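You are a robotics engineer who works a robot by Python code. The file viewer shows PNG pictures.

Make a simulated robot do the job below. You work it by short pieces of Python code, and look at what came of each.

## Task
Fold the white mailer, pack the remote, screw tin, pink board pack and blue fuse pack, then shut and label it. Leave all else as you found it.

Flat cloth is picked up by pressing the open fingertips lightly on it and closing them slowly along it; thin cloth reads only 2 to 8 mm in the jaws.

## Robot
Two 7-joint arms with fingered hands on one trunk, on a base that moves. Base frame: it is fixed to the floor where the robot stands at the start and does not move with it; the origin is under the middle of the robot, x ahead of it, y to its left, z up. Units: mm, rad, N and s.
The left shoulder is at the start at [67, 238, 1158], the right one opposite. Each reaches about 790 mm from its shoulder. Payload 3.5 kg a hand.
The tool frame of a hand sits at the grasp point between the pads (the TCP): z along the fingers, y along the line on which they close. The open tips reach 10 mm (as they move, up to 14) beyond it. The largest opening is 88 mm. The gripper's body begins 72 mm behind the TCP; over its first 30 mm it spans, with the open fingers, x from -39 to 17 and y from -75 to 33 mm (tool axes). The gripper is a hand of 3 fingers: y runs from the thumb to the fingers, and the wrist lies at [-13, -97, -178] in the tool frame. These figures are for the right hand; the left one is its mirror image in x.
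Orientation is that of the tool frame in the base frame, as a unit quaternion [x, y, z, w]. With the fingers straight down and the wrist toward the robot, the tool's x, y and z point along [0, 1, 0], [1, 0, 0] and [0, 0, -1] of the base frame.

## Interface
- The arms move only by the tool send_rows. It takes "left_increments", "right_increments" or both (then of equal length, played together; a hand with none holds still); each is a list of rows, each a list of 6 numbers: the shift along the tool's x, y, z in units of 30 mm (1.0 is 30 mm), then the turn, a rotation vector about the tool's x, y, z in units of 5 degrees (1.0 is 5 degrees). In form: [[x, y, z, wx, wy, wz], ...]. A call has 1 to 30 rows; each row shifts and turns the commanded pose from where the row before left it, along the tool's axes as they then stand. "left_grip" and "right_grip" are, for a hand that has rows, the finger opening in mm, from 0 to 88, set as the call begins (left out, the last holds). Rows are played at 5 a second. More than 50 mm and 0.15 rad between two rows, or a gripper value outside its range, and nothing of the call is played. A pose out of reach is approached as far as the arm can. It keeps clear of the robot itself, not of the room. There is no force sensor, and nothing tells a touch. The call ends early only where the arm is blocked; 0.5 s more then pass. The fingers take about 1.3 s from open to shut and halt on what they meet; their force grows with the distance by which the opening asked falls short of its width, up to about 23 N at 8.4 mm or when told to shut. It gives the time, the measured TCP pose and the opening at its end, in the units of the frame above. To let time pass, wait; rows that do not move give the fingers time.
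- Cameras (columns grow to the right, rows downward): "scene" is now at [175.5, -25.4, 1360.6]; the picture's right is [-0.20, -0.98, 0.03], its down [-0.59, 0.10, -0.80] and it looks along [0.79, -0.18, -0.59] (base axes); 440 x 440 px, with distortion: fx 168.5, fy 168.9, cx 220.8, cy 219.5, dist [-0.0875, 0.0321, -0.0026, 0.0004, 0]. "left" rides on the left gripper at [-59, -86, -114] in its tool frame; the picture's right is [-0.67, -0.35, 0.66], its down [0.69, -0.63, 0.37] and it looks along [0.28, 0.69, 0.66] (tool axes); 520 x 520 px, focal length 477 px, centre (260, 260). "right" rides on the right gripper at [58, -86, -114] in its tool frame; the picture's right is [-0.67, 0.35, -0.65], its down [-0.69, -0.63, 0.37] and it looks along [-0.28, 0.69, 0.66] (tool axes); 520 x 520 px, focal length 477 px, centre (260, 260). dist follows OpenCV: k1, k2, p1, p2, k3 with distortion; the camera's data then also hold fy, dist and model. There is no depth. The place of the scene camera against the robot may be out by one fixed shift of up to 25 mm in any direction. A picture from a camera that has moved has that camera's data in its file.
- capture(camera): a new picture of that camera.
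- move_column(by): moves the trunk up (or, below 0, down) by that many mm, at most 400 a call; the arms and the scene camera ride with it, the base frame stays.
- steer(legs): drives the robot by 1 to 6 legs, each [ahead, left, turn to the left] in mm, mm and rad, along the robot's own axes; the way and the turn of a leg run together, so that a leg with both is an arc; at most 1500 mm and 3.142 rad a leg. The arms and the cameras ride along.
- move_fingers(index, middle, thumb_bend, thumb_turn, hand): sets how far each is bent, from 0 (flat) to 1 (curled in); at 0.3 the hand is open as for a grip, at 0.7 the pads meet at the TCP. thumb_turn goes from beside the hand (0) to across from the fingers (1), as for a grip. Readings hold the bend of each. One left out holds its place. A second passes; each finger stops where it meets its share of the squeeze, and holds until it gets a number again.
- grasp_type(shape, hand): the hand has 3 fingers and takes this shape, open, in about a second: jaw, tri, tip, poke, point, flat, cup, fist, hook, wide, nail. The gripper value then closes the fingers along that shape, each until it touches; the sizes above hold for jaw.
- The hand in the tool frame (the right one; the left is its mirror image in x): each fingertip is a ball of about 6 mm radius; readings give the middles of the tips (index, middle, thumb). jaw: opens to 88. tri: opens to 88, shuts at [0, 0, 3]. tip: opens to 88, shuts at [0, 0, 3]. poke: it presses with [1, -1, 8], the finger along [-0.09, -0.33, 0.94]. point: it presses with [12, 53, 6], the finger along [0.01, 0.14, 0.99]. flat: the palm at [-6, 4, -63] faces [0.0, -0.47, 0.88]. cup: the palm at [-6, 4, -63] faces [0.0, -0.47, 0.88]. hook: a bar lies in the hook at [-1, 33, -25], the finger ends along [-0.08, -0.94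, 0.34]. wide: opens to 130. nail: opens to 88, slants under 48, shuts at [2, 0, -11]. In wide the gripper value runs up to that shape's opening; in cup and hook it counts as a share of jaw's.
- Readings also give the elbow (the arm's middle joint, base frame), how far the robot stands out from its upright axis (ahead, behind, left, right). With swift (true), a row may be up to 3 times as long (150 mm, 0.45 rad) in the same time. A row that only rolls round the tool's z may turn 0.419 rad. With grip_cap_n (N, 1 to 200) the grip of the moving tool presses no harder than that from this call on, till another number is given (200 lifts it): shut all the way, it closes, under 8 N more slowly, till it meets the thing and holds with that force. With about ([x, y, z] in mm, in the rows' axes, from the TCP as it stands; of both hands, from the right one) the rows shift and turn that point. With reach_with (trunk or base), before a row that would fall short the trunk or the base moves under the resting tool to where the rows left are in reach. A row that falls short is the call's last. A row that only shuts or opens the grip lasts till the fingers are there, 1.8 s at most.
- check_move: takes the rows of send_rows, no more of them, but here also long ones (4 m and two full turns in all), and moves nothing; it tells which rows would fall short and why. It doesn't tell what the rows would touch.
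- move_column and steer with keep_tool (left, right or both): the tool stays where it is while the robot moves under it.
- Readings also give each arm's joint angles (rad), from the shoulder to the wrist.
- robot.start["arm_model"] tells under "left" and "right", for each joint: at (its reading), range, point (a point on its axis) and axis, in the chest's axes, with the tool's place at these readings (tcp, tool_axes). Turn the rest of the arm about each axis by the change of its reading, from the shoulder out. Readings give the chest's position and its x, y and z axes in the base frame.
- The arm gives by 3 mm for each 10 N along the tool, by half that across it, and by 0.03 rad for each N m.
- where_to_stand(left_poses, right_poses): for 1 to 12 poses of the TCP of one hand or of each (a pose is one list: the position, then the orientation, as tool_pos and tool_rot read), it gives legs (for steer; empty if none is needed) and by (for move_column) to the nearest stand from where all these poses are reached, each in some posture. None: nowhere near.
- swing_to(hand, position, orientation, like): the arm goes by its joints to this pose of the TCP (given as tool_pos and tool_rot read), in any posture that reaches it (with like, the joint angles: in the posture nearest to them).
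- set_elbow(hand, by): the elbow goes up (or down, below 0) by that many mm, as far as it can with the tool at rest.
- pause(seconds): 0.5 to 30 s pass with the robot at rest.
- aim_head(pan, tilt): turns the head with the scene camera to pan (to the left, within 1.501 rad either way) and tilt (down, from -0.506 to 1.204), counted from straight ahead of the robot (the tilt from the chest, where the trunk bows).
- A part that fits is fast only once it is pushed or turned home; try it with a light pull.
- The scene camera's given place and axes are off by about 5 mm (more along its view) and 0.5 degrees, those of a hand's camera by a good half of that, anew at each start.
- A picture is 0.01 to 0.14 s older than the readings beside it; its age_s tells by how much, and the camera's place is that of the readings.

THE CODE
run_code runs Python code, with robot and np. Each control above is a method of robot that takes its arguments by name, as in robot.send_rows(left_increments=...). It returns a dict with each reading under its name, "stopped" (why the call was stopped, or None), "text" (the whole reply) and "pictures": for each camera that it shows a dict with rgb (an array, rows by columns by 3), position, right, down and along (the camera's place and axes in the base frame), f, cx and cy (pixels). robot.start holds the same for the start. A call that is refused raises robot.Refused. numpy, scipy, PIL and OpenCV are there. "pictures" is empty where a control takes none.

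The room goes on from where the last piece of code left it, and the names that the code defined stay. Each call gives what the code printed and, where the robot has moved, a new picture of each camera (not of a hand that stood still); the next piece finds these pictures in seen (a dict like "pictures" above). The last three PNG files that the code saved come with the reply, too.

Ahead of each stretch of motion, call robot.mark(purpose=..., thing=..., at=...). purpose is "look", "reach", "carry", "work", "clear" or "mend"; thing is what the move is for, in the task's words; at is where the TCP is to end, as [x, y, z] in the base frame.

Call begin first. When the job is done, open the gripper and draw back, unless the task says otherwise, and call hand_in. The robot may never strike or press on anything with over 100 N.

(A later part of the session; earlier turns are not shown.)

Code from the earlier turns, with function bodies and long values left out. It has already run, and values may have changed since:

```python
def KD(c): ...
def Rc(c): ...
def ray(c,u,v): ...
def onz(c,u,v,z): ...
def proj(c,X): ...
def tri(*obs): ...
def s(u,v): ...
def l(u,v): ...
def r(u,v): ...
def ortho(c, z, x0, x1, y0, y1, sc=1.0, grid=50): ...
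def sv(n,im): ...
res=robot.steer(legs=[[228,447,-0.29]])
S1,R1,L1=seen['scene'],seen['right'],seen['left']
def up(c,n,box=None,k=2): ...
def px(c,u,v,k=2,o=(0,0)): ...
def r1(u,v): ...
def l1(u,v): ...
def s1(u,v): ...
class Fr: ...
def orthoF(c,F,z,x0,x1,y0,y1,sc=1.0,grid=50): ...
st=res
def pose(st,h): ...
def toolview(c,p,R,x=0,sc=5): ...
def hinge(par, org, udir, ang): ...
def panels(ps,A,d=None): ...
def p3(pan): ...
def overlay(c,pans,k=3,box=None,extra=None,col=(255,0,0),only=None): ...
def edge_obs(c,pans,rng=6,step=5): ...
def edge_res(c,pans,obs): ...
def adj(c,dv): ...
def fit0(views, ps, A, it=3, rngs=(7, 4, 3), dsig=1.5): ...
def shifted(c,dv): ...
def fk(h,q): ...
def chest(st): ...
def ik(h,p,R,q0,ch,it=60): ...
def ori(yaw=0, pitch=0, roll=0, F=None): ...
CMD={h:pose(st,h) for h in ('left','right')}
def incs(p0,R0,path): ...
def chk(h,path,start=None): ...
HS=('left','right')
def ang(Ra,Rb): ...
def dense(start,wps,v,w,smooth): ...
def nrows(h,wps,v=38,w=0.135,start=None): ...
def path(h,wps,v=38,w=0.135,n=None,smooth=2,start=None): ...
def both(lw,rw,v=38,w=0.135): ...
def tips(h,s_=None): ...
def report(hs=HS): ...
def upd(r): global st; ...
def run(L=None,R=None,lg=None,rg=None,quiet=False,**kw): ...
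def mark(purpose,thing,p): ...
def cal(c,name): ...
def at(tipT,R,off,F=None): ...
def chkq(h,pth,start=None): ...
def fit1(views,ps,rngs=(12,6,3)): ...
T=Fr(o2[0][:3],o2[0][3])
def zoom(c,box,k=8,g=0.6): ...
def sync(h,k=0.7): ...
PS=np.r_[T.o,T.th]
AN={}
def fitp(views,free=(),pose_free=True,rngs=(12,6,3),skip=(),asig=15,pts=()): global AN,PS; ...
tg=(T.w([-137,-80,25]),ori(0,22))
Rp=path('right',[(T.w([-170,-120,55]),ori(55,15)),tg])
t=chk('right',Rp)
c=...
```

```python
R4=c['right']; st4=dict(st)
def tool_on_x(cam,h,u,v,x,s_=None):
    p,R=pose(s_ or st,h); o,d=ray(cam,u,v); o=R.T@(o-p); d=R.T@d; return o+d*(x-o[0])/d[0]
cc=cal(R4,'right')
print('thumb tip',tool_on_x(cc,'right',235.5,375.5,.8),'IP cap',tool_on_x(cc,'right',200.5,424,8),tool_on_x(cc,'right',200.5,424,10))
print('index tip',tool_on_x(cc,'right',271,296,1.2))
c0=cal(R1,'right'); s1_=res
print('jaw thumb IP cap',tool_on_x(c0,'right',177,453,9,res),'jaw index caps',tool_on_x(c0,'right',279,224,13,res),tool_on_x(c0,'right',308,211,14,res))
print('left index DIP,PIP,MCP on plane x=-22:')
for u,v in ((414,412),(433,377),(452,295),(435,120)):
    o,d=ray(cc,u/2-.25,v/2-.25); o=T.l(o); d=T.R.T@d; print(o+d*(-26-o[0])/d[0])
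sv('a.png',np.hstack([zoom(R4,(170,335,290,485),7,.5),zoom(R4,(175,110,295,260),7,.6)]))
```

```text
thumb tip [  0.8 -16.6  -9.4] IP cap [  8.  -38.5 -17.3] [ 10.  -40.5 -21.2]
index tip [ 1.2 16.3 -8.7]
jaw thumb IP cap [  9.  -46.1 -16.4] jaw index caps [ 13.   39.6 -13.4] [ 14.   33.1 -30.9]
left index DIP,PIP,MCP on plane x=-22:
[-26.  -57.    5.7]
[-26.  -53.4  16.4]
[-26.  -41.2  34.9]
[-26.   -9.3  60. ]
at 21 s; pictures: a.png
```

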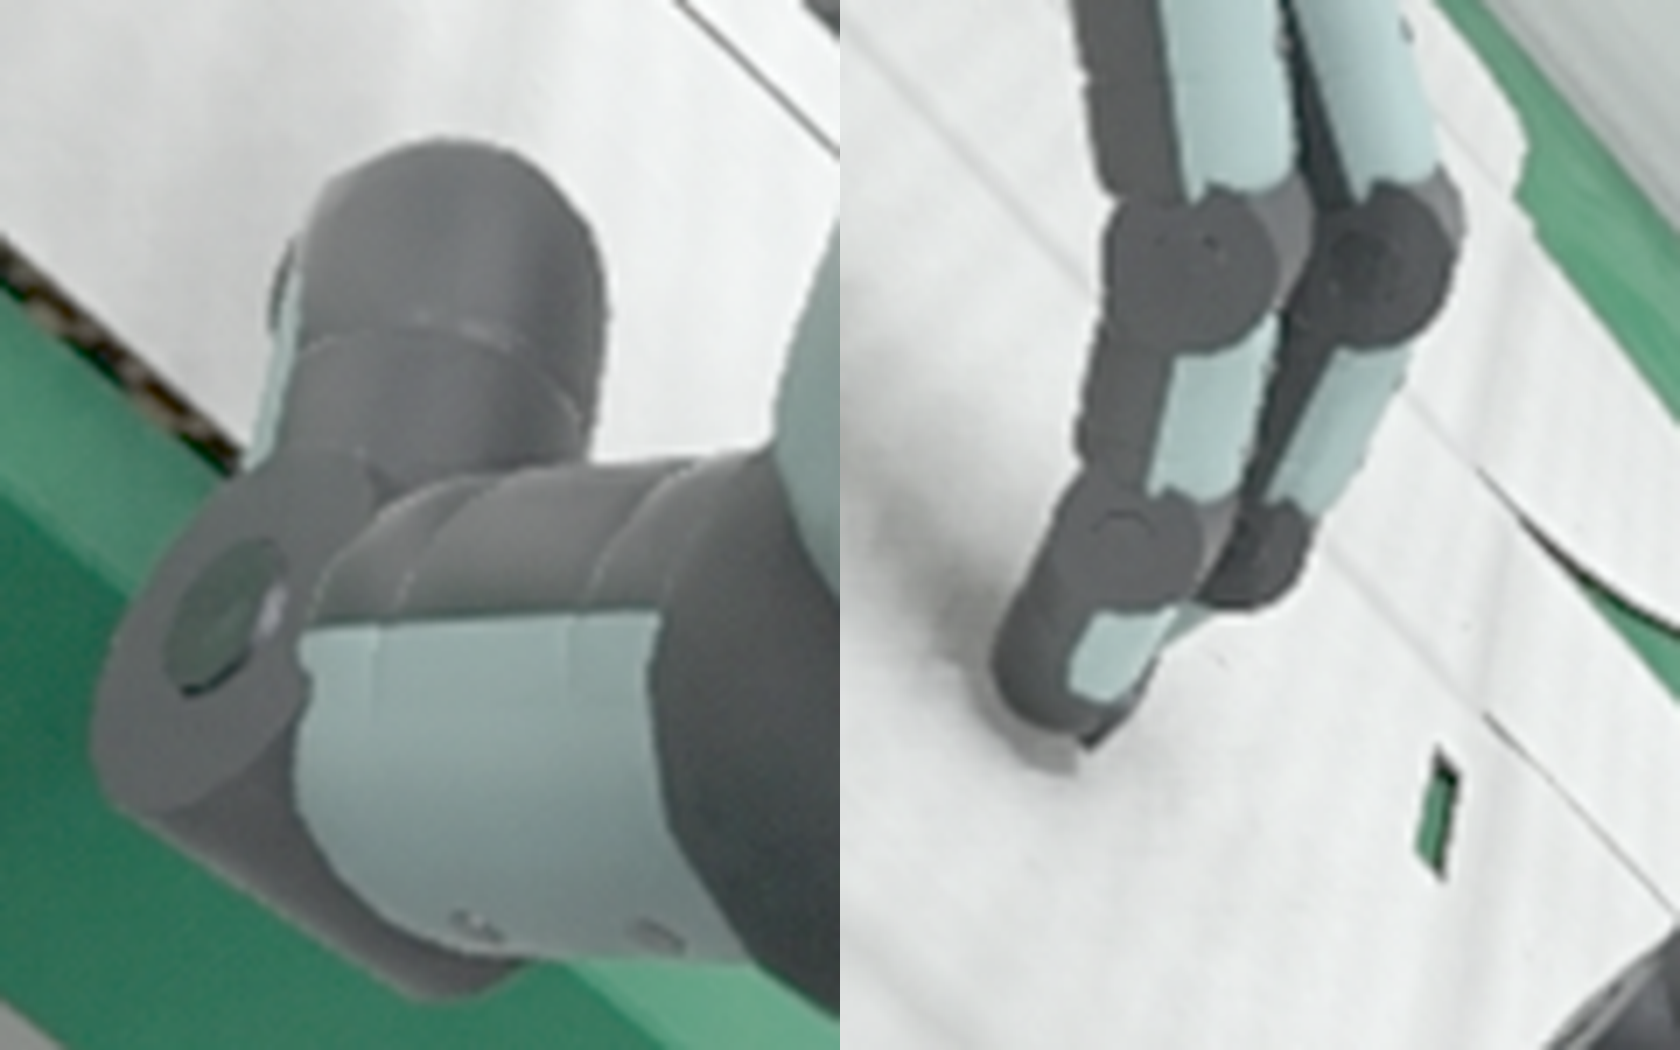

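```python
sync('right',.5)
tg=at([-150,-80,13],ori(0,14),[0.8,-22,-8])
mark('reach','white mailer',tg[0])
run(None,path('right',[tg],v=10),rg=32)
R5=robot.capture(camera='right')['pictures']['right']
cc=cal(R5,'right')
sv('a.png',np.hstack([zoom(R5,(150,360,290,510),6,.5),overlay(cc,panels(PS,AN),6,(150,360,290,510),extra=tips('right'))]))
```

```text
t 22.3
right T [-127.3  -79.6   10.8] err [-0.6  1.2  0.2] [ 0.  -0.  -0.1] open 32.0 nail [0.65, 0.93, 0.45, 1.0] 
   tips [[1.2, 21.9, -10.0], [-7.7, -3.7, -40.0], [0.9, -23.3, -11.9]] -> [[-108.5, -78.4, 25.8], [-140.6, -87.3, 48.7], [-152.8, -78.7, 16.7]] 
   q [-0.05, -0.06, -0.62, 2.19, -0.14, -1.51, 0.91] elbow [-494.8 -228.3   49.8]
at 22 s; pictures: scene, right, a.png
```

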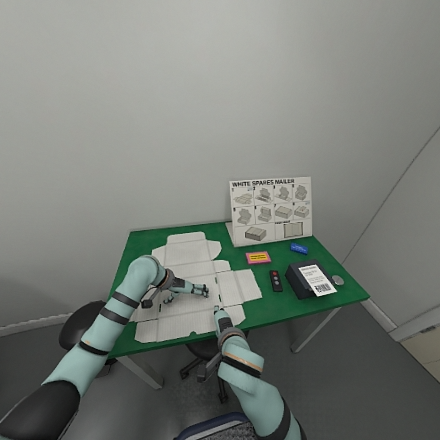

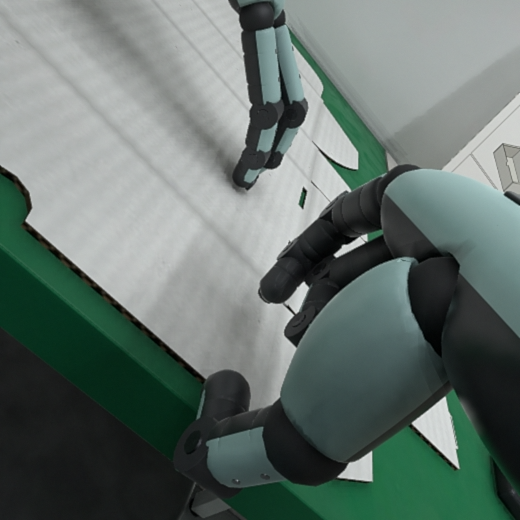

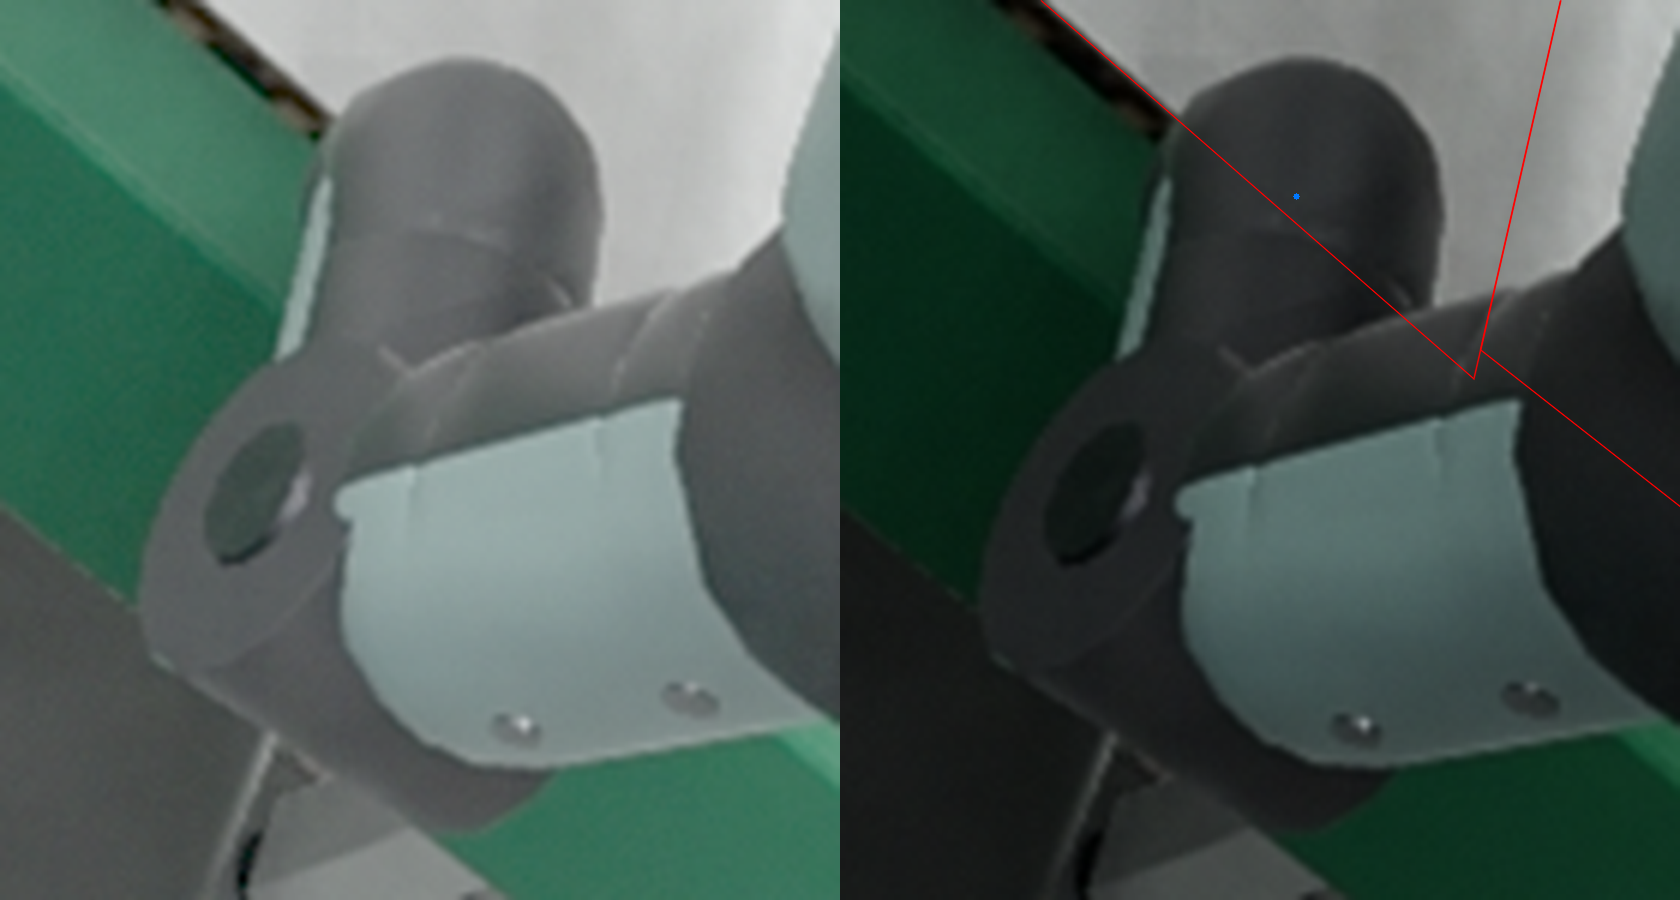

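```python
print('IP',tool_on_x(cc,'right',192.3,442,8.5),'tip',tool_on_x(cc,'right',227.5,392,.9))
print('table edge',T.l(onz(cc,150+140/6,360+185/6,T.o[2]-2.5)),'board edge',T.l(onz(cc,150+300/6,360+80/6,T.o[2])))
TH=[0.9,-23,-11.3]
tg=at([-149.5,-80,4.2],ori(0,9),TH)
mark('reach','white mailer',tg[0])
run(None,path('right',[tg],v=4))
R6=robot.capture(camera='right')['pictures']['right']
cc=cal(R6,'right')
sv('a.png',np.hstack([zoom(R6,(130,330,290,490),5,.5),overlay(cc,panels(PS,AN),5,(130,330,290,490),extra=tips('right'))]))
```

```text
IP [  8.5 -44.5 -22.2] tip [  0.9 -23.4 -12.7]
table edge [-147.   -73.4   -2.5] board edge [-137.   -78.2    0. ]
t 23.7
right T [-124.7  -79.8   -2.4] err [0.4 1.1 1. ] [0.2 0.  0. ] open 32.0 nail [0.64, 0.93, 0.45, 1.0] 
   tips [[1.2, 21.9, -10.0], [-7.7, -3.7, -40.0], [0.9, -23.3, -11.9]] -> [[-104.6, -78.7, 10.9], [-134.6, -87.7, 36.5], [-149.5, -79.0, 5.7]] 
   q [0.05, 0.01, -0.62, 2.14, 0.02, -1.65, 1.04] elbow [-468.8 -247.3   48.3]
at 24 s; pictures: scene, right, a.png
```

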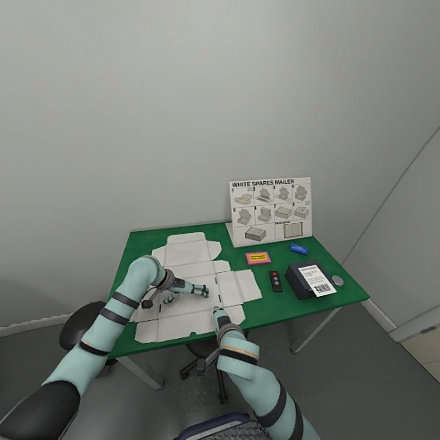

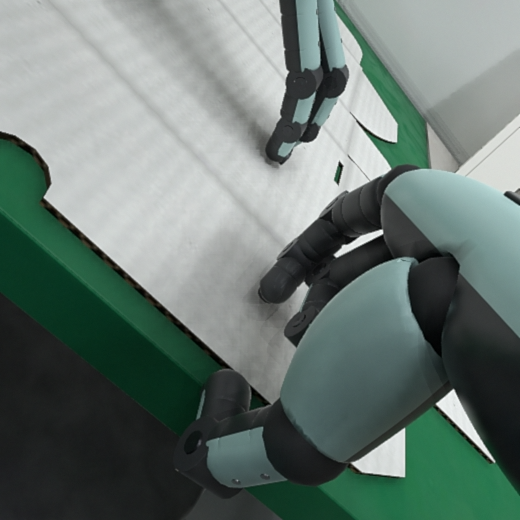

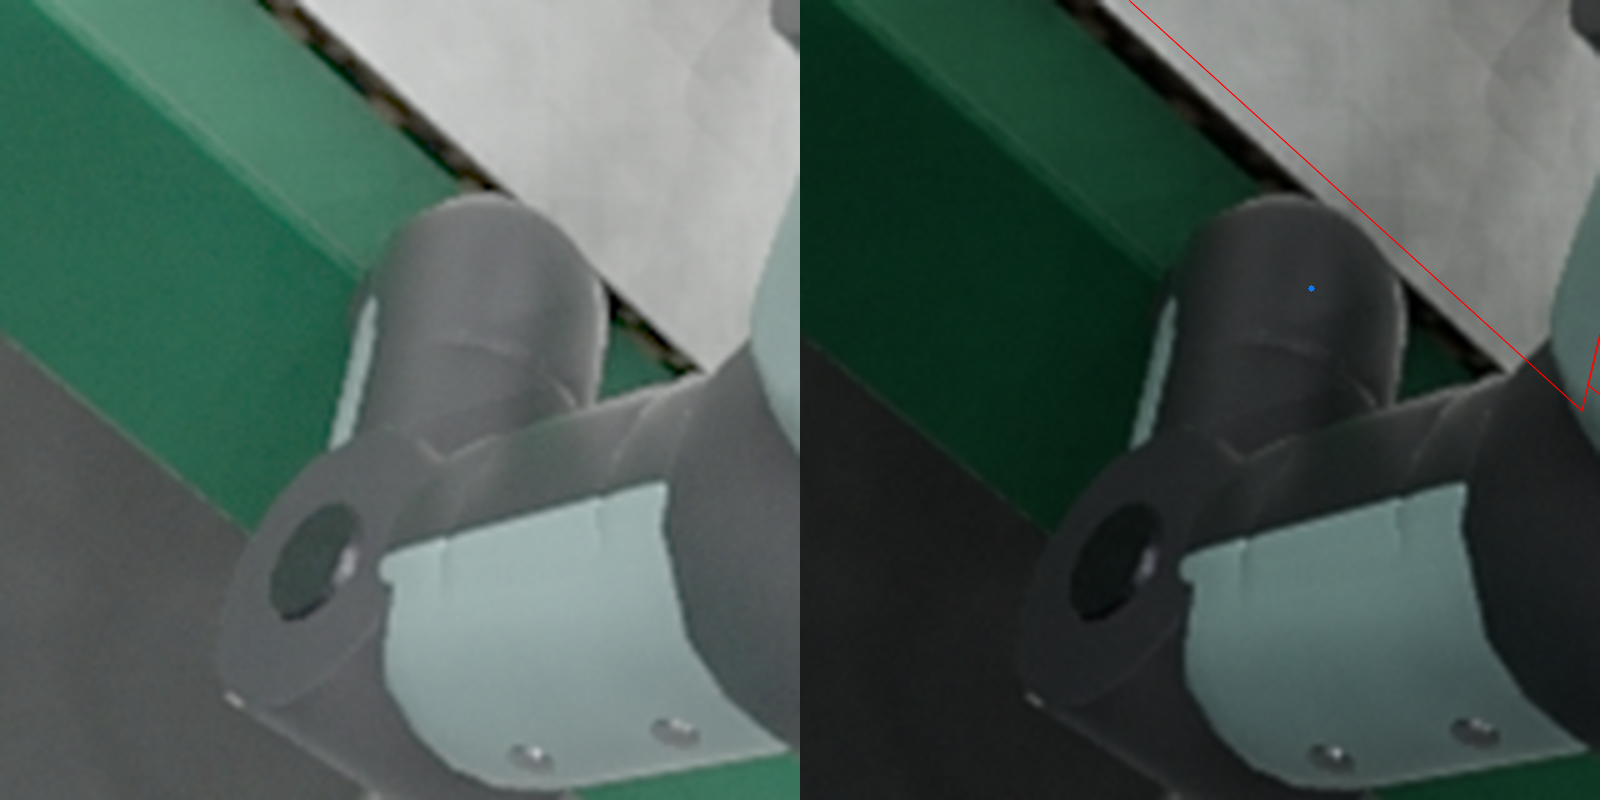

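```python
tg=at([-140,-80,3.6],ori(0,9),TH)
mark('work','white mailer',tg[0])
run(None,path('right',[at([-147,-80,3.6],ori(0,9),TH),tg],v=2.5,smooth=0))
def look(h,box=None,k=2,name='a.png',g=.6,side=True):
    c=robot.capture(camera=h)['pictures'][h]; cc=cal(c,h); box=box or (0,0,*c['rgb'].shape[:2])
    o=overlay(cc,panels(PS,AN),k,box,extra=np.vstack([tips('left'),tips('right')]))
    sv(name,np.hstack([zoom(c,box,k,g),o]) if side else o); return c
R7=look('right',(130,330,290,490),5)
```

```text
t 25.2
right T [-117.7  -81.6   -3.4] err [-2.2 -0.7  0.6] [0.2 0.  0. ] open 32.5 nail [0.64, 0.93, 0.45, 1.0] 
   tips [[1.2, 21.9, -10.0], [-7.7, -3.7, -40.0], [0.9, -23.3, -11.9]] -> [[-97.7, -80.4, 9.9], [-127.7, -89.4, 35.5], [-142.6, -80.7, 4.7]] 
   q [0.15, 0.12, -0.68, 2.13, 0.12, -1.74, 1.21] elbow [-435.  -275.9   50.7]
at 25 s; pictures: scene, right, a.png
```

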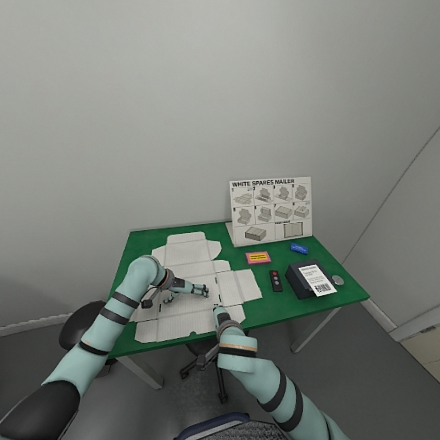

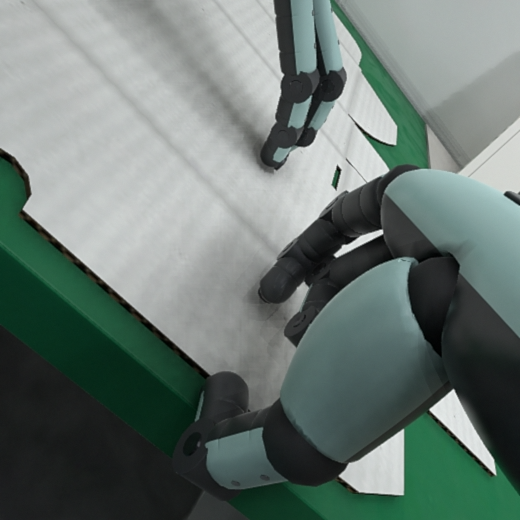

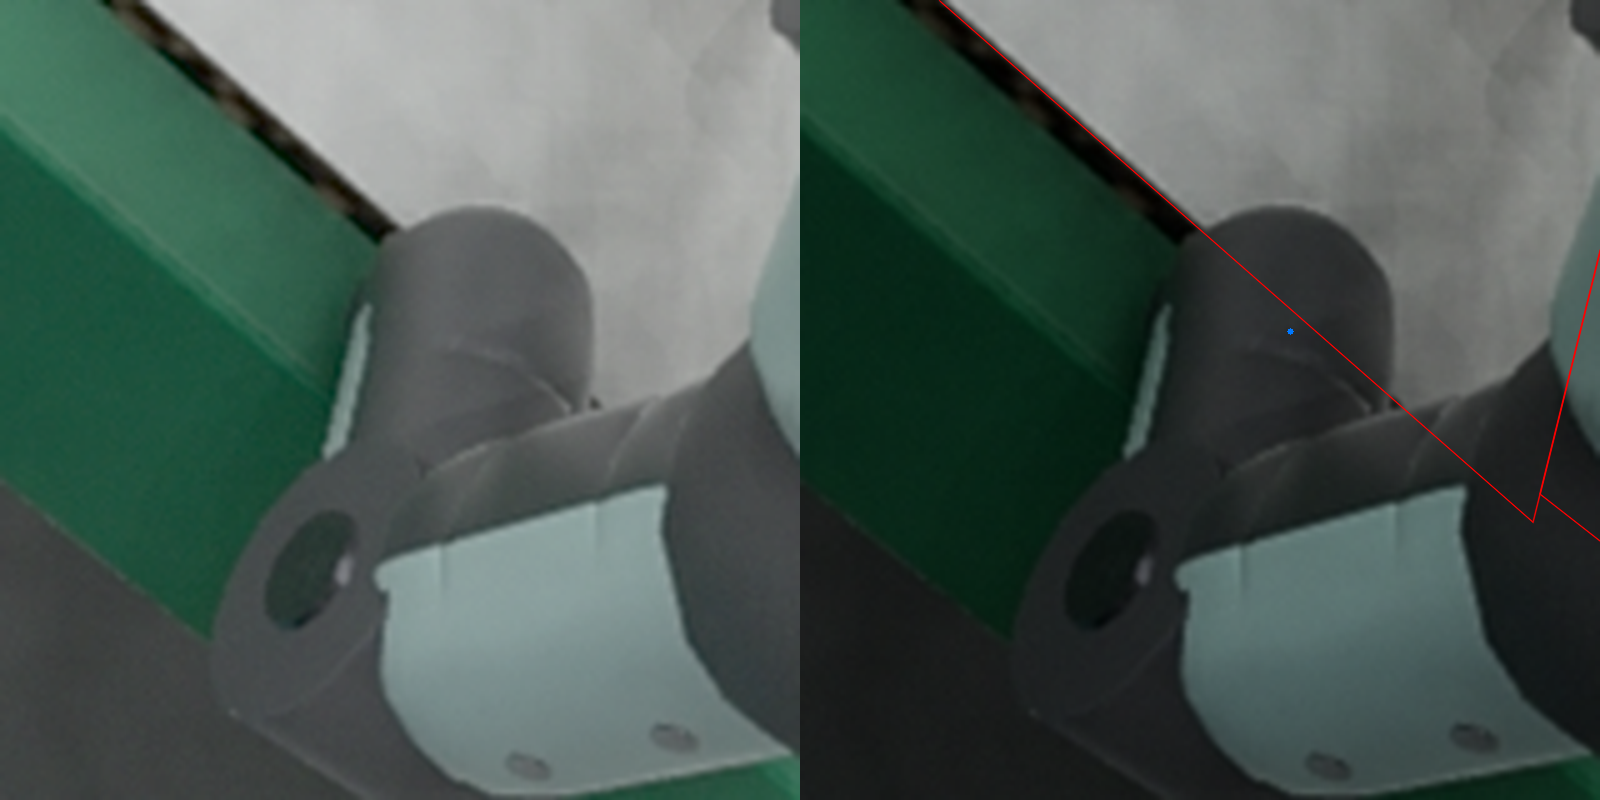

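```python
def arcF(th,r=66.3,pit=9,y=-80):
    t=np.radians(th); 
    # nail tip on a circle about the front crease; start height -3.6 (pressed)
    tip=np.array([-69.3-r*np.cos(t)+2.3*-np.sin(t),y,-1.3+r*np.sin(t)-2.3*np.cos(t)])
    return at(tip+[-5.0,0,7.2],ori(0,pit),TH)
print(T.l(arcF(0)[0]),T.l(CMD['right'][0]))
mark('work','white mailer',arcF(20)[0])
run(None,[arcF(t) for t in (1.5,4,7,11,15,18,20)])
R8=look('right',(0,100,300,500),3)
```

```text
[-116.1  -80.9   -4. ] [-115.5  -80.9   -4. ]
t 27.0
right T [-112.7  -80.9   19.8] err [ 0.2 -0.   1. ] [ 0.1 -0.1  0. ] open 31.9 nail [0.64, 0.93, 0.45, 1.0] 
   tips [[1.2, 21.9, -10.0], [-7.7, -3.7, -40.0], [0.9, -23.3, -11.9]] -> [[-92.7, -79.7, 33.1], [-122.7, -88.7, 58.7], [-137.6, -80.0, 27.9]] 
   q [0.28, 0.22, -0.74, 2.18, 0.29, -1.92, 1.4] elbow [-391.5 -302.    55.1]
at 27 s; pictures: scene, right, a.png
```

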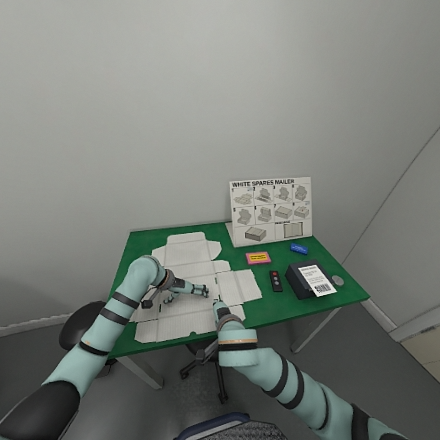

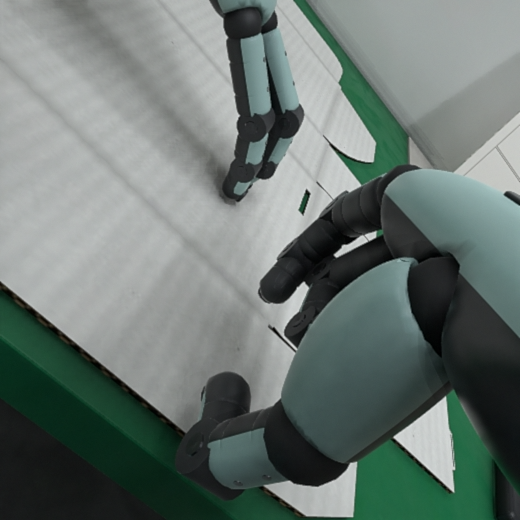

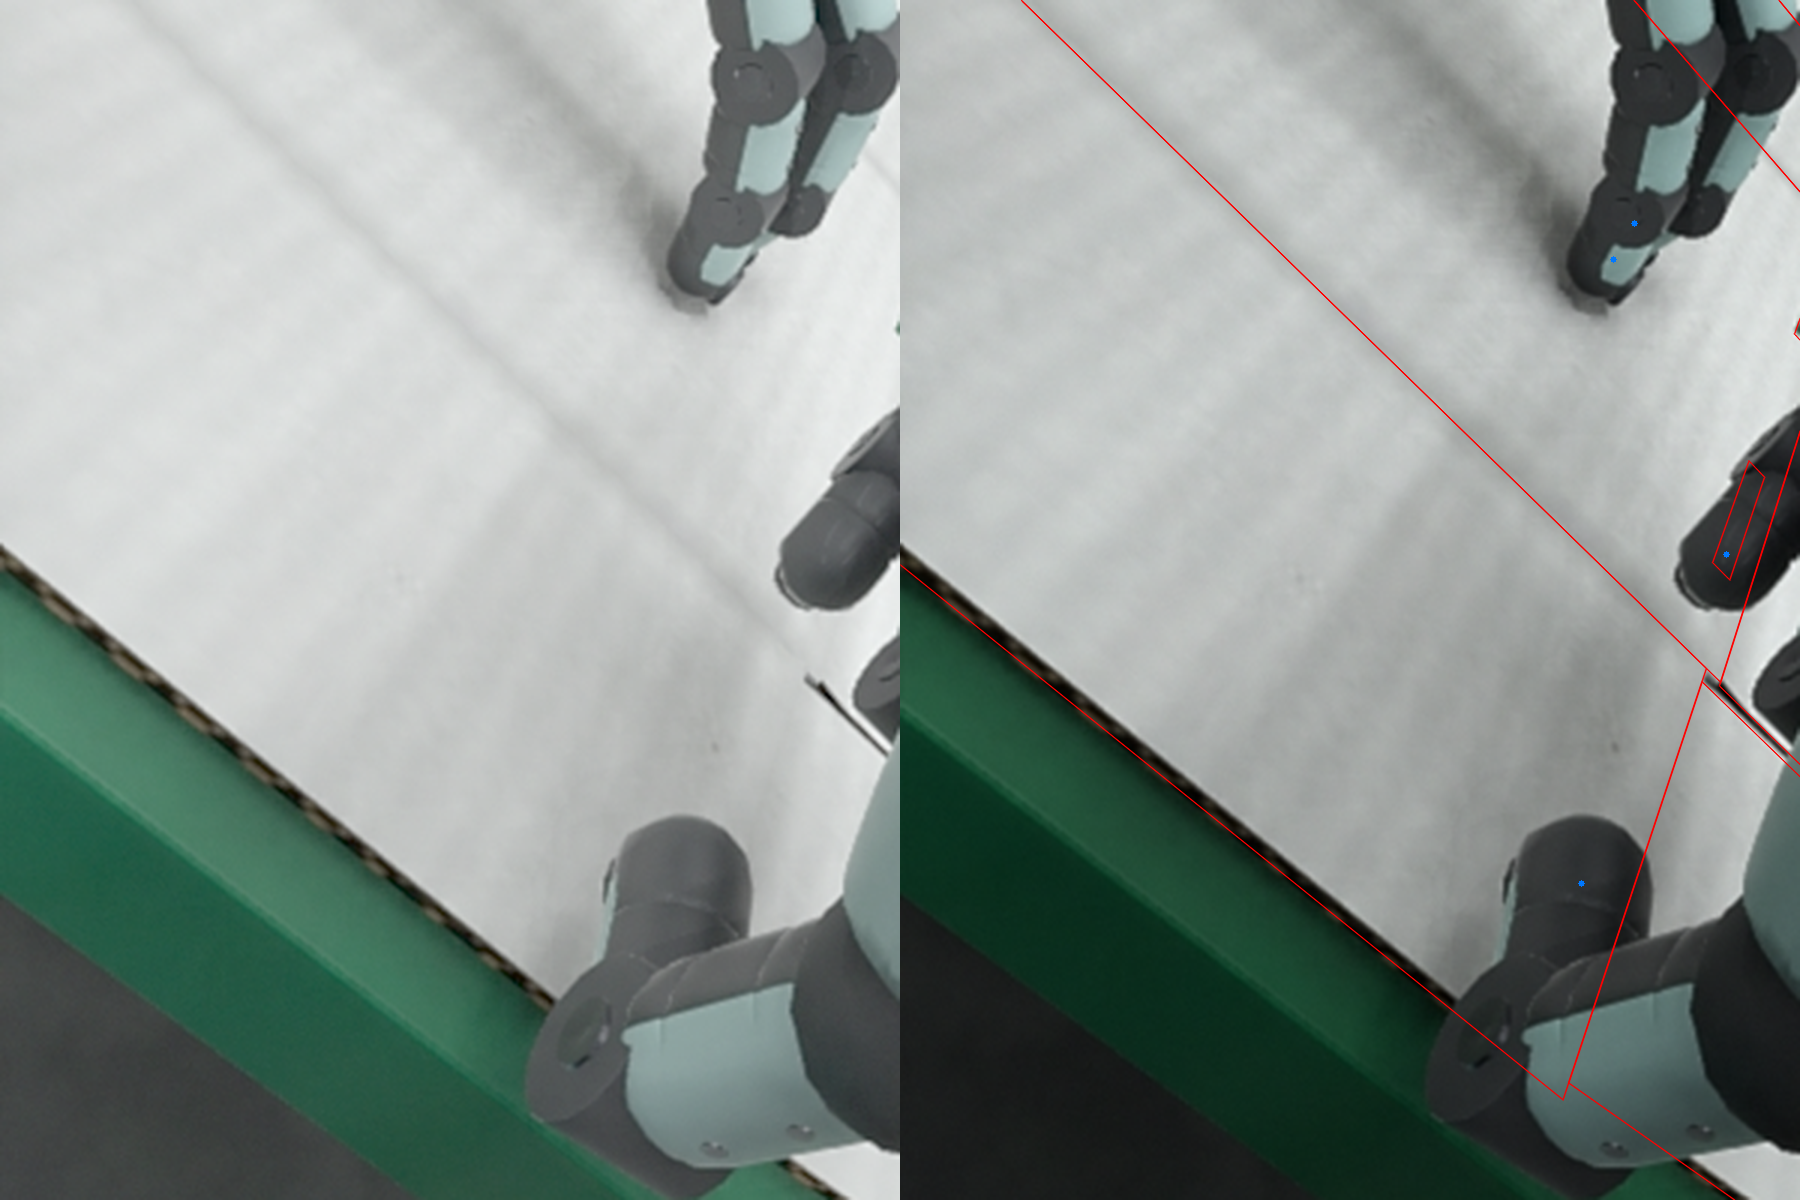

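```python
L8=robot.capture(camera='left')['pictures']['left']; S8=seen['scene']
cams=fitp([(R8,'right'),(L8,'left'),(S8,'scene')],free=['f','efR'],rngs=(10,6,3))
sv('a.png',np.hstack([overlay(cams[0],panels(PS,AN),2),overlay(cams[1],panels(PS,AN),2)]))
report()
```

```text
[(105, 0.1), (59, 0.07), (146, 0.18)] []
pose [-0.6  0.3  0. ] yaw 0.01 {'f': (2.0, 0.2), 'efR': (-0.5, 0.2)}
left T [-17.9  12.5  -5.2] err [ 1.1 -2.5  2.6] [-0.8 -0.1  0.1] open 129.8 wide [0.13, 0.15, 0.0, 1.0] 
   tips [[-4.8, 70.7, -12.0], [9.3, 70.7, -11.5], [-0.2, -71.0, -13.0]] -> [[-22.6, -58.1, 7.8], [-8.5, -58.0, 7.3], [-18.2, 83.6, 6.8]] 
   q [0.74, 0.24, -0.39, 1.38, 1.56, -1.76, -0.43] elbow [-253.6  252.9  126.3]
right T [-112.7  -80.9   19.8] err [ 0.2 -0.   1. ] [ 0.1 -0.1  0. ] open 31.9 nail [0.64, 0.93, 0.45, 1.0] 
   tips [[1.2, 21.9, -10.0], [-7.7, -3.7, -40.0], [0.9, -23.3, -11.9]] -> [[-92.7, -79.7, 33.1], [-122.7, -88.7, 58.7], [-137.6, -80.0, 27.9]] 
   q [0.28, 0.22, -0.74, 2.18, 0.29, -1.92, 1.4] elbow [-391.5 -302.    55.1]
at 27 s; pictures: none, as the robot has not moved
```

```python
def arcF(th,r,pit=9,y=-80):
    t=np.radians(th); nrm=-2.0
    tip=np.array([-69.6-r*np.cos(t)+nrm*np.sin(t),y,-1.3+r*np.sin(t)+nrm*np.cos(t)])
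    return at(tip+[-5.7,0,7.0],ori(0,pit),TH)
rF=lambda th: np.interp(th,[0,15,45,70,90,110,130],[65.2,64.2,63.2,62.2,58,55,54])
a0=at([-150,-80,20],ori(0,9),TH); a1=at([-150,-80,3.7],ori(0,9),TH)
Rp=path('right',[a0,a1],v=9,smooth=1)+path('right',[arcF(0,rF(0))],v=3,start=a1)+[arcF(0,rF(0))]+[arcF(t,rF(t)) for t in (1.5,4,8,13,19,25,30)]
mark('work','white mailer',Rp[-1][0])
run(None,Rp)
R8=look('right',(0,100,300,500),2)
```

```text
t 30.9
right T [-108.6  -80.6   29.2] err [-1.7  0.3  0.9] [0.2 0.  0. ] open 31.7 nail [0.64, 0.93, 0.45, 1.0] 
   tips [[1.2, 21.9, -10.0], [-7.7, -3.7, -40.0], [1.2, -23.2, -11.1]] -> [[-88.6, -79.4, 42.5], [-118.5, -88.4, 68.1], [-133.3, -79.5, 36.5]] 
   q [0.3, 0.2, -0.71, 2.18, 0.31, -1.95, 1.38] elbow [-389.4 -297.9   57.5]
at 31 s; pictures: scene, right, a.png
```

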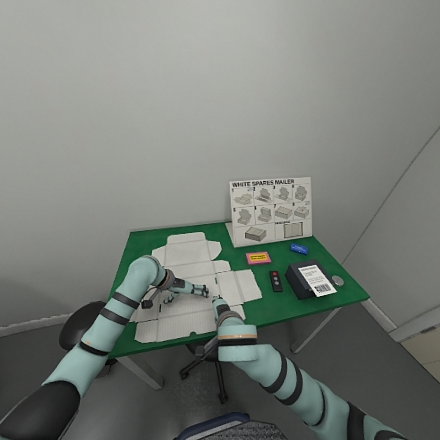

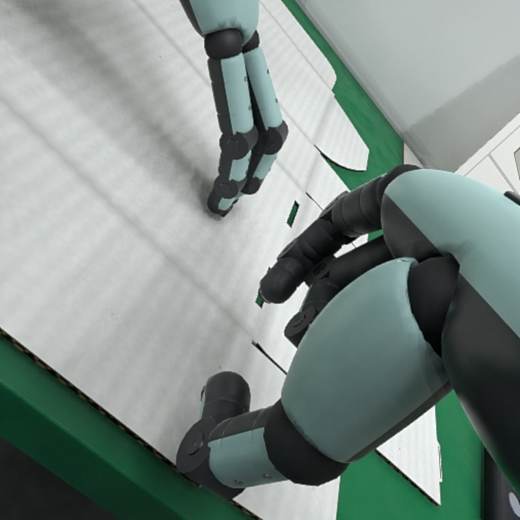

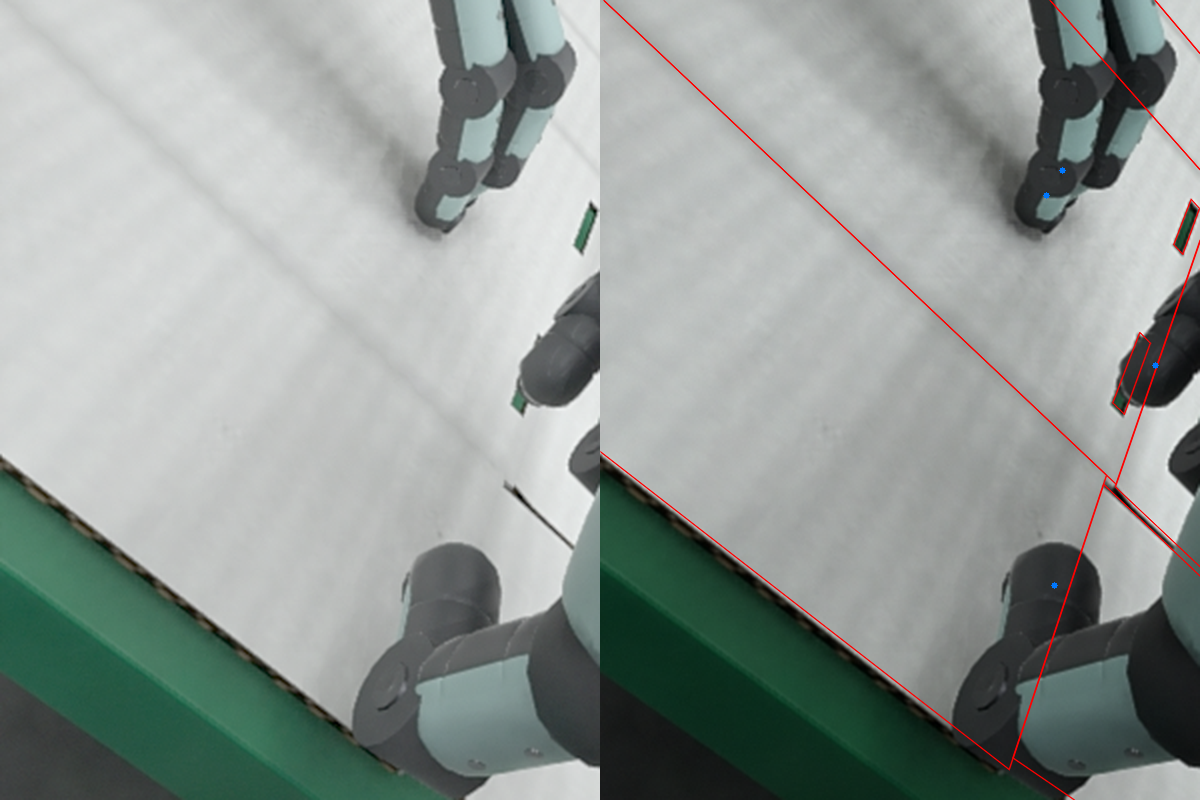

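```python
tg=(T.w([-40,30,45]),ori(-85))
mark('clear','white mailer',tg[0])
run(path('left',[(T.w([-19,15,15]),ori(-90)),tg],v=25),quiet=True)
mark('reach','white mailer',T.w([-40,229,45]))
r_=upd(robot.steer(legs=[[0,199,0]],keep_tool='right'))
for h in HS: CMD[h]=pose(st,h)
print(r_['text']); print('robot',T.l([*st['robot x, y, heading'][:2],0])); report()
```

```text
time: 36.5
left_tool_pos: [814.1, 510.5, 848.0]
left_tool_rot: [0.994, -0.106, -0.001, -0.002]
left_opening: 129.9
left_shape: wide
left_bend: [0.13, 0.15, 0.0, 1.0]
left_fingertips: [[-4.8, 70.7, -12.0], [9.3, 70.7, -11.5], [1.7, -71.5, -12.1]]
left_joint angles: [0.73, 0.349, -0.403, 1.642, 1.637, -1.85, -0.138]
left_elbow: [677.6, 815.8, 930.2]
right_tool_pos: [660.1, 235.0, 830.9]
right_tool_rot: [0.8, 0.595, 0.048, 0.062]
right_opening: 31.7
right_shape: nail
right_bend: [0.64, 0.93, 0.45, 1.0]
right_fingertips: [[1.2, 21.9, -10.0], [-7.7, -3.7, -40.0], [1.2, -23.2, -11.1]]
right_joint angles: [0.038, 0.77, -0.279, 2.347, 0.642, -1.494, 1.166]
right_elbow: [271.3, 160.5, 926.5]
trunk travel left (down, up): [-232.0, 222.0]
robot x, y, heading: [345.6, 601.3, -0.297]
stands out: [531.0, 254.0, 374.0, 519.0]
chest position: [358.1, 595.7, 1156.0]
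chest axes: [[0.9481, -0.2885, -0.1336], [0.2911, 0.9567, 0.0001], [0.1278, -0.039, 0.991]]
head pan, tilt: [-0.206, 0.503]
robot [-514.6  177.9 -801.8]
left T [-39.9 227.1  46.2] err [0. 0. 0.] [0. 0. 0.] open 129.9 wide [0.13, 0.15, 0.0, 1.0] 
   tips [[-4.8, 70.7, -12.0], [9.3, 70.7, -11.5], [1.7, -71.5, -12.1]] -> [[-38.8, 156.2, 58.0], [-24.8, 157.4, 57.4], [-44.1, 298.5, 58.6]] 
   q [0.73, 0.35, -0.4, 1.64, 1.64, -1.85, -0.14] elbow [-259.2  479.6  128.4]
right T [-107.2  -81.2   29.1] err [0. 0. 0.] [0. 0. 0.] open 31.7 nail [0.64, 0.93, 0.45, 1.0] 
   tips [[1.2, 21.9, -10.0], [-7.7, -3.7, -40.0], [1.2, -23.2, -11.1]] -> [[-87.1, -80.0, 42.4], [-117.1, -89.1, 68.0], [-131.9, -80.1, 36.4]] 
   q [0.04, 0.77, -0.28, 2.35, 0.64, -1.49, 1.17] elbow [-457.6 -265.5  124.7]
at 37 s; pictures: scene, left
```

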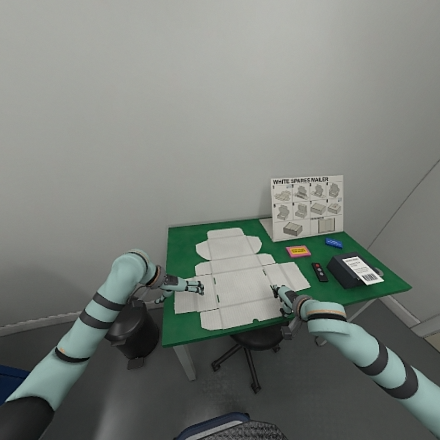

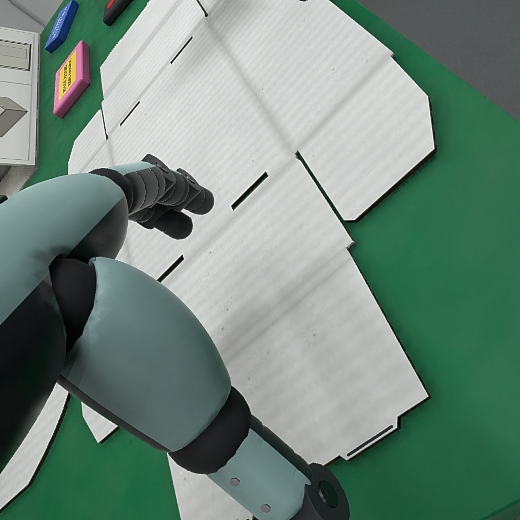

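```python
upd(robot.grasp_type(shape='wide',hand='right'))
WT={'right':[0,-70,-12],'left':[0,-70,-12]}
tgR=at([80,-178,20],ori(3.3,0),WT['right'])
LT=[2,70,-11.5]
tgL=at([-275,215,-22],ori(-62,42),LT)
lw=[at([-170,185,75],ori(-78,8),LT),at([-265,205,45],ori(-66,28),LT),tgL]
rw=[(T.w([-20,-130,45]),ori(2,5)),(tgR[0]+[0,0,18],tgR[1]),tgR]
Lp,Rp=both(lw,rw)
tl,tr=chk('left',Lp),chk('right',Rp); print(tl,tr)
def low(pth,offs): return [np.round(T.l(p+R@np.array(o)),0).tolist() for p,R in pth[::2] for o in offs]
print(low(Lp,[[0,-70,-12]])); print(low(Lp,[[-59,-86,-114]]))
```

```text
every row is in reach
left fingertips at the last pose, as now bent (base frame): [[580.0, 565.0, 778.0], [594.0, 567.0, 778.0], [565.0, 670.0, 685.0]] every row is in reach
right fingertips at the last pose, as now bent (base frame): [[945.0, 59.0, 822.0], [942.0, 46.0, 821.0], [810.0, 86.0, 822.0]]
[[-67.0, 300.0, 58.0], [-139.0, 311.0, 57.0], [-211.0, 320.0, 46.0], [-280.0, 319.0, 4.0], [-321.0, 313.0, -58.0], [-326.0, 306.0, -115.0]]
[[-128.0, 312.0, 160.0], [-202.0, 326.0, 157.0], [-277.0, 339.0, 143.0], [-354.0, 348.0, 92.0], [-404.0, 351.0, 18.0], [-415.0, 349.0, -50.0]]
at 37 s; pictures: scene, right
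```

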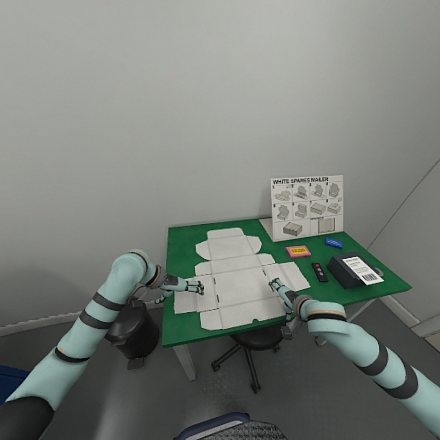

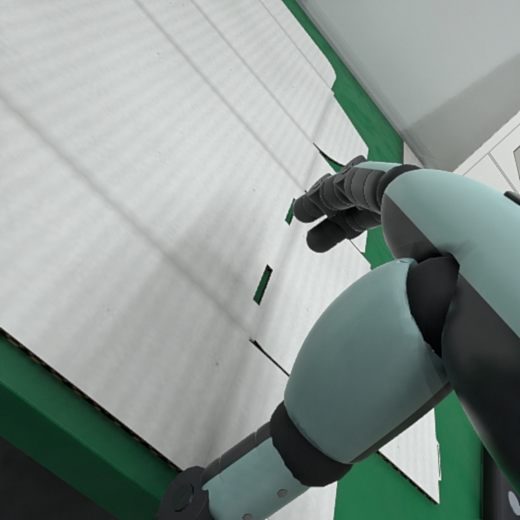

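```python
mark('reach','white mailer',tgR[0])
run(Lp,Rp)
R9=robot.capture(camera='right')['pictures']['right']; S9=robot.capture(camera='scene')['pictures']['scene']
cams=fitp([(R9,'right'),(S9,'scene')],free=['f'],rngs=(10,6,3))
sv('a.png',overlay(cams[0],panels(PS,AN),2,extra=tips('right')))
```

```text
t 40.9
left T [-296.2  253.6  -79.5] err [ 1.4  0.4 -2.1] [ 0.2 -0.1  0.3] open 129.9 wide [0.13, 0.15, 0.0, 1.0] 
   tips [[-4.8, 70.7, -12.0], [9.3, 70.7, -11.5], [1.7, -71.5, -12.1]] -> [[-279.4, 211.9, -23.4], [-266.8, 218.3, -23.7], [-323.6, 308.5, -118.2]] 
   q [-0.54, 0.22, -0.25, 1.96, 1.93, -1.04, -1.53] elbow [-634.1  466.   101.8]
right T [ 150.1 -175.6    8.2] err [ 0.2 -1.6  0.2] [ 0.  -0.2 -0.2] open 129.7 wide [0.14, 0.15, 0.0, 1.0] 
   tips [[4.7, 70.0, -11.5], [-8.9, 70.9, -10.4], [-0.3, -71.2, -12.9]] -> [[219.7, -167.2, 19.9], [221.4, -180.7, 18.8], [79.0, -179.8, 20.9]] 
   q [0.86, 0.68, -0.36, 1.01, 1.07, -1.13, 0.4] elbow [-236.3 -210.3  198. ]
[(48, 0.06), (221, 0.18)] []
pose [1.  0.5 0. ] yaw 0.0 {'f': (0.8, 0.9)}
at 41 s; pictures: scene, right, left, a.png
```

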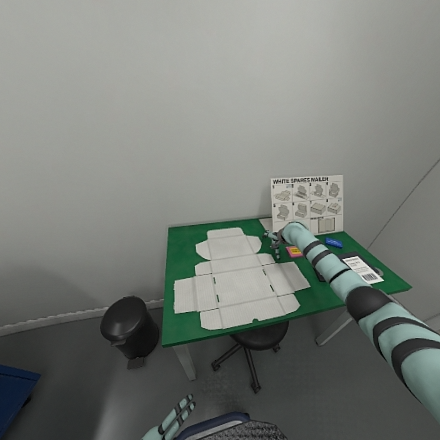

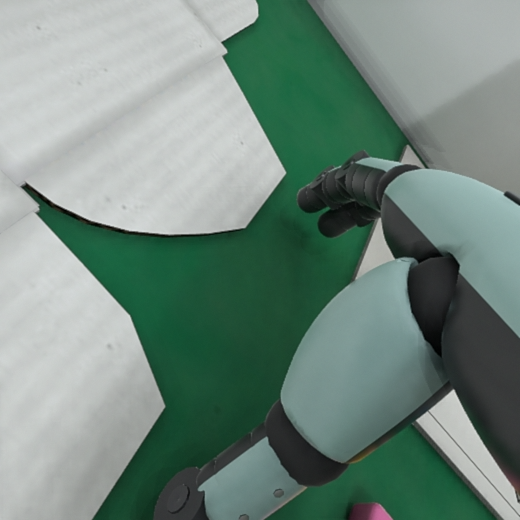

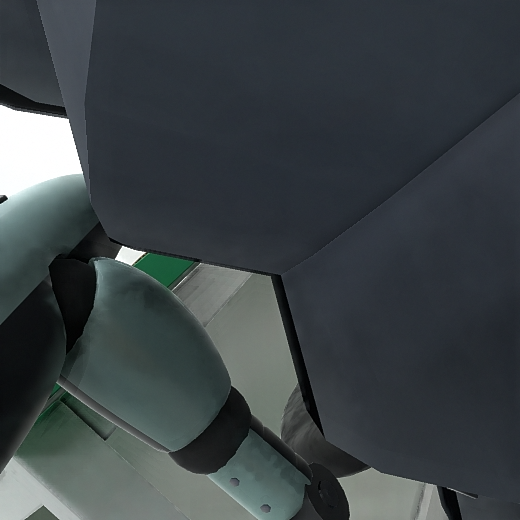

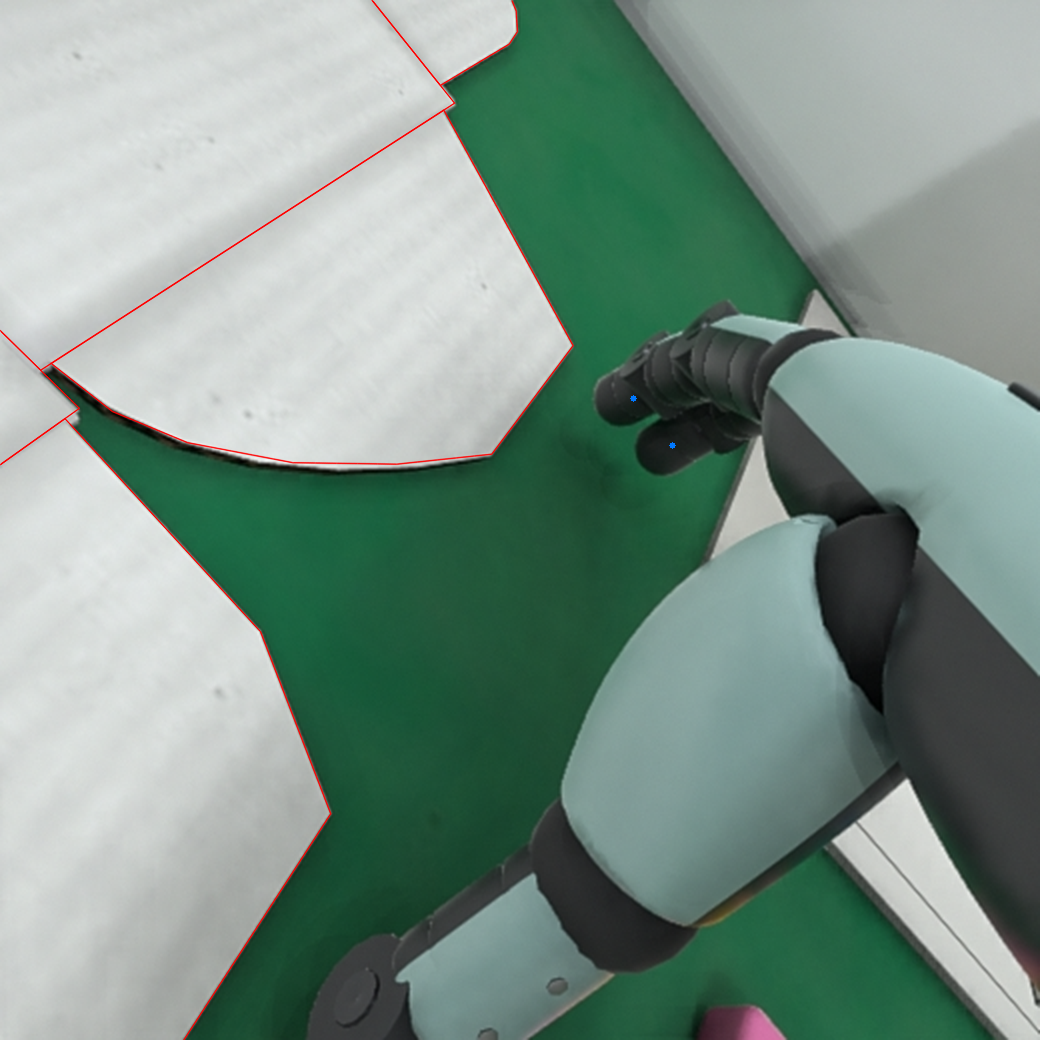

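```python
sync('right',.6); sync('left',.6)
Rr=ori(3.3,0.4,-5)
TW_=[-0.3,-71,-12.7]
a0=at([81.5,-178,2.6],Rr,TW_)
print(T.l(a0[0]+Rr@np.array([[4.7,70,-11.5],[-8.9,70.9,-10.4]]).T.T[0]),T.l(a0[0]+Rr@np.array([-8.9,70.9,-10.4])))
dv=np.array([-108.,173,0]); a1=(a0[0]+T.R@dv*.22,Rr); a2=(a0[0]+T.R@dv,Rr)
Rp=path('right',[a0],v=8); Rp+=path('right',[a1],v=12,start=a0)
print(chk('right',Rp+[a2]))
mark('carry','white mailer',a2[0])
run(None,Rp)
R9=robot.capture(camera='right')['pictures']['right']; S9=robot.capture(camera='scene')['pictures']['scene']
PS[:3]+=T.R@(dv*.22-[-3,3,0])
cams=fitp([(R9,'right'),(S9,'scene')],rngs=(20,10,4))
sv('a.png',np.hstack([overlay(cams[0],panels(PS,AN),2,extra=tips('right')),overlay(cams[1],panels(PS,AN),8,(160,215,290,345))]))
```

```text
[ 222. -165.    2.] [ 223.7 -178.6    2. ]
every row is in reach
right fingertips at the last pose, as now bent (base frame): [[896.0, 257.0, 805.0], [894.0, 243.0, 806.0], [758.0, 285.0, 806.0]]
t 43.1
right T [ 126.8 -137.3   -8.4] err [-2.  -0.7  1.2] [-0.2 -0.1  0. ] open 129.8 wide [0.13, 0.15, 0.0, 1.0] 
   tips [[5.2, 70.3, -13.4], [-8.9, 70.9, -10.4], [-0.3, -71.2, -12.9]] -> [[196.5, -126.9, 5.0], [198.0, -141.1, 3.3], [55.6, -140.6, 3.9]] 
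   q [0.77, 0.65, -0.41, 1.21, 0.87, -1.2, 0.61] elbow [-253.4 -205.7  177. ]
[(36, 0.16), (224, 0.18)] []
pose [-17.8  35.4   0. ] yaw -0.55 {}
at 43 s; pictures: scene, right
```

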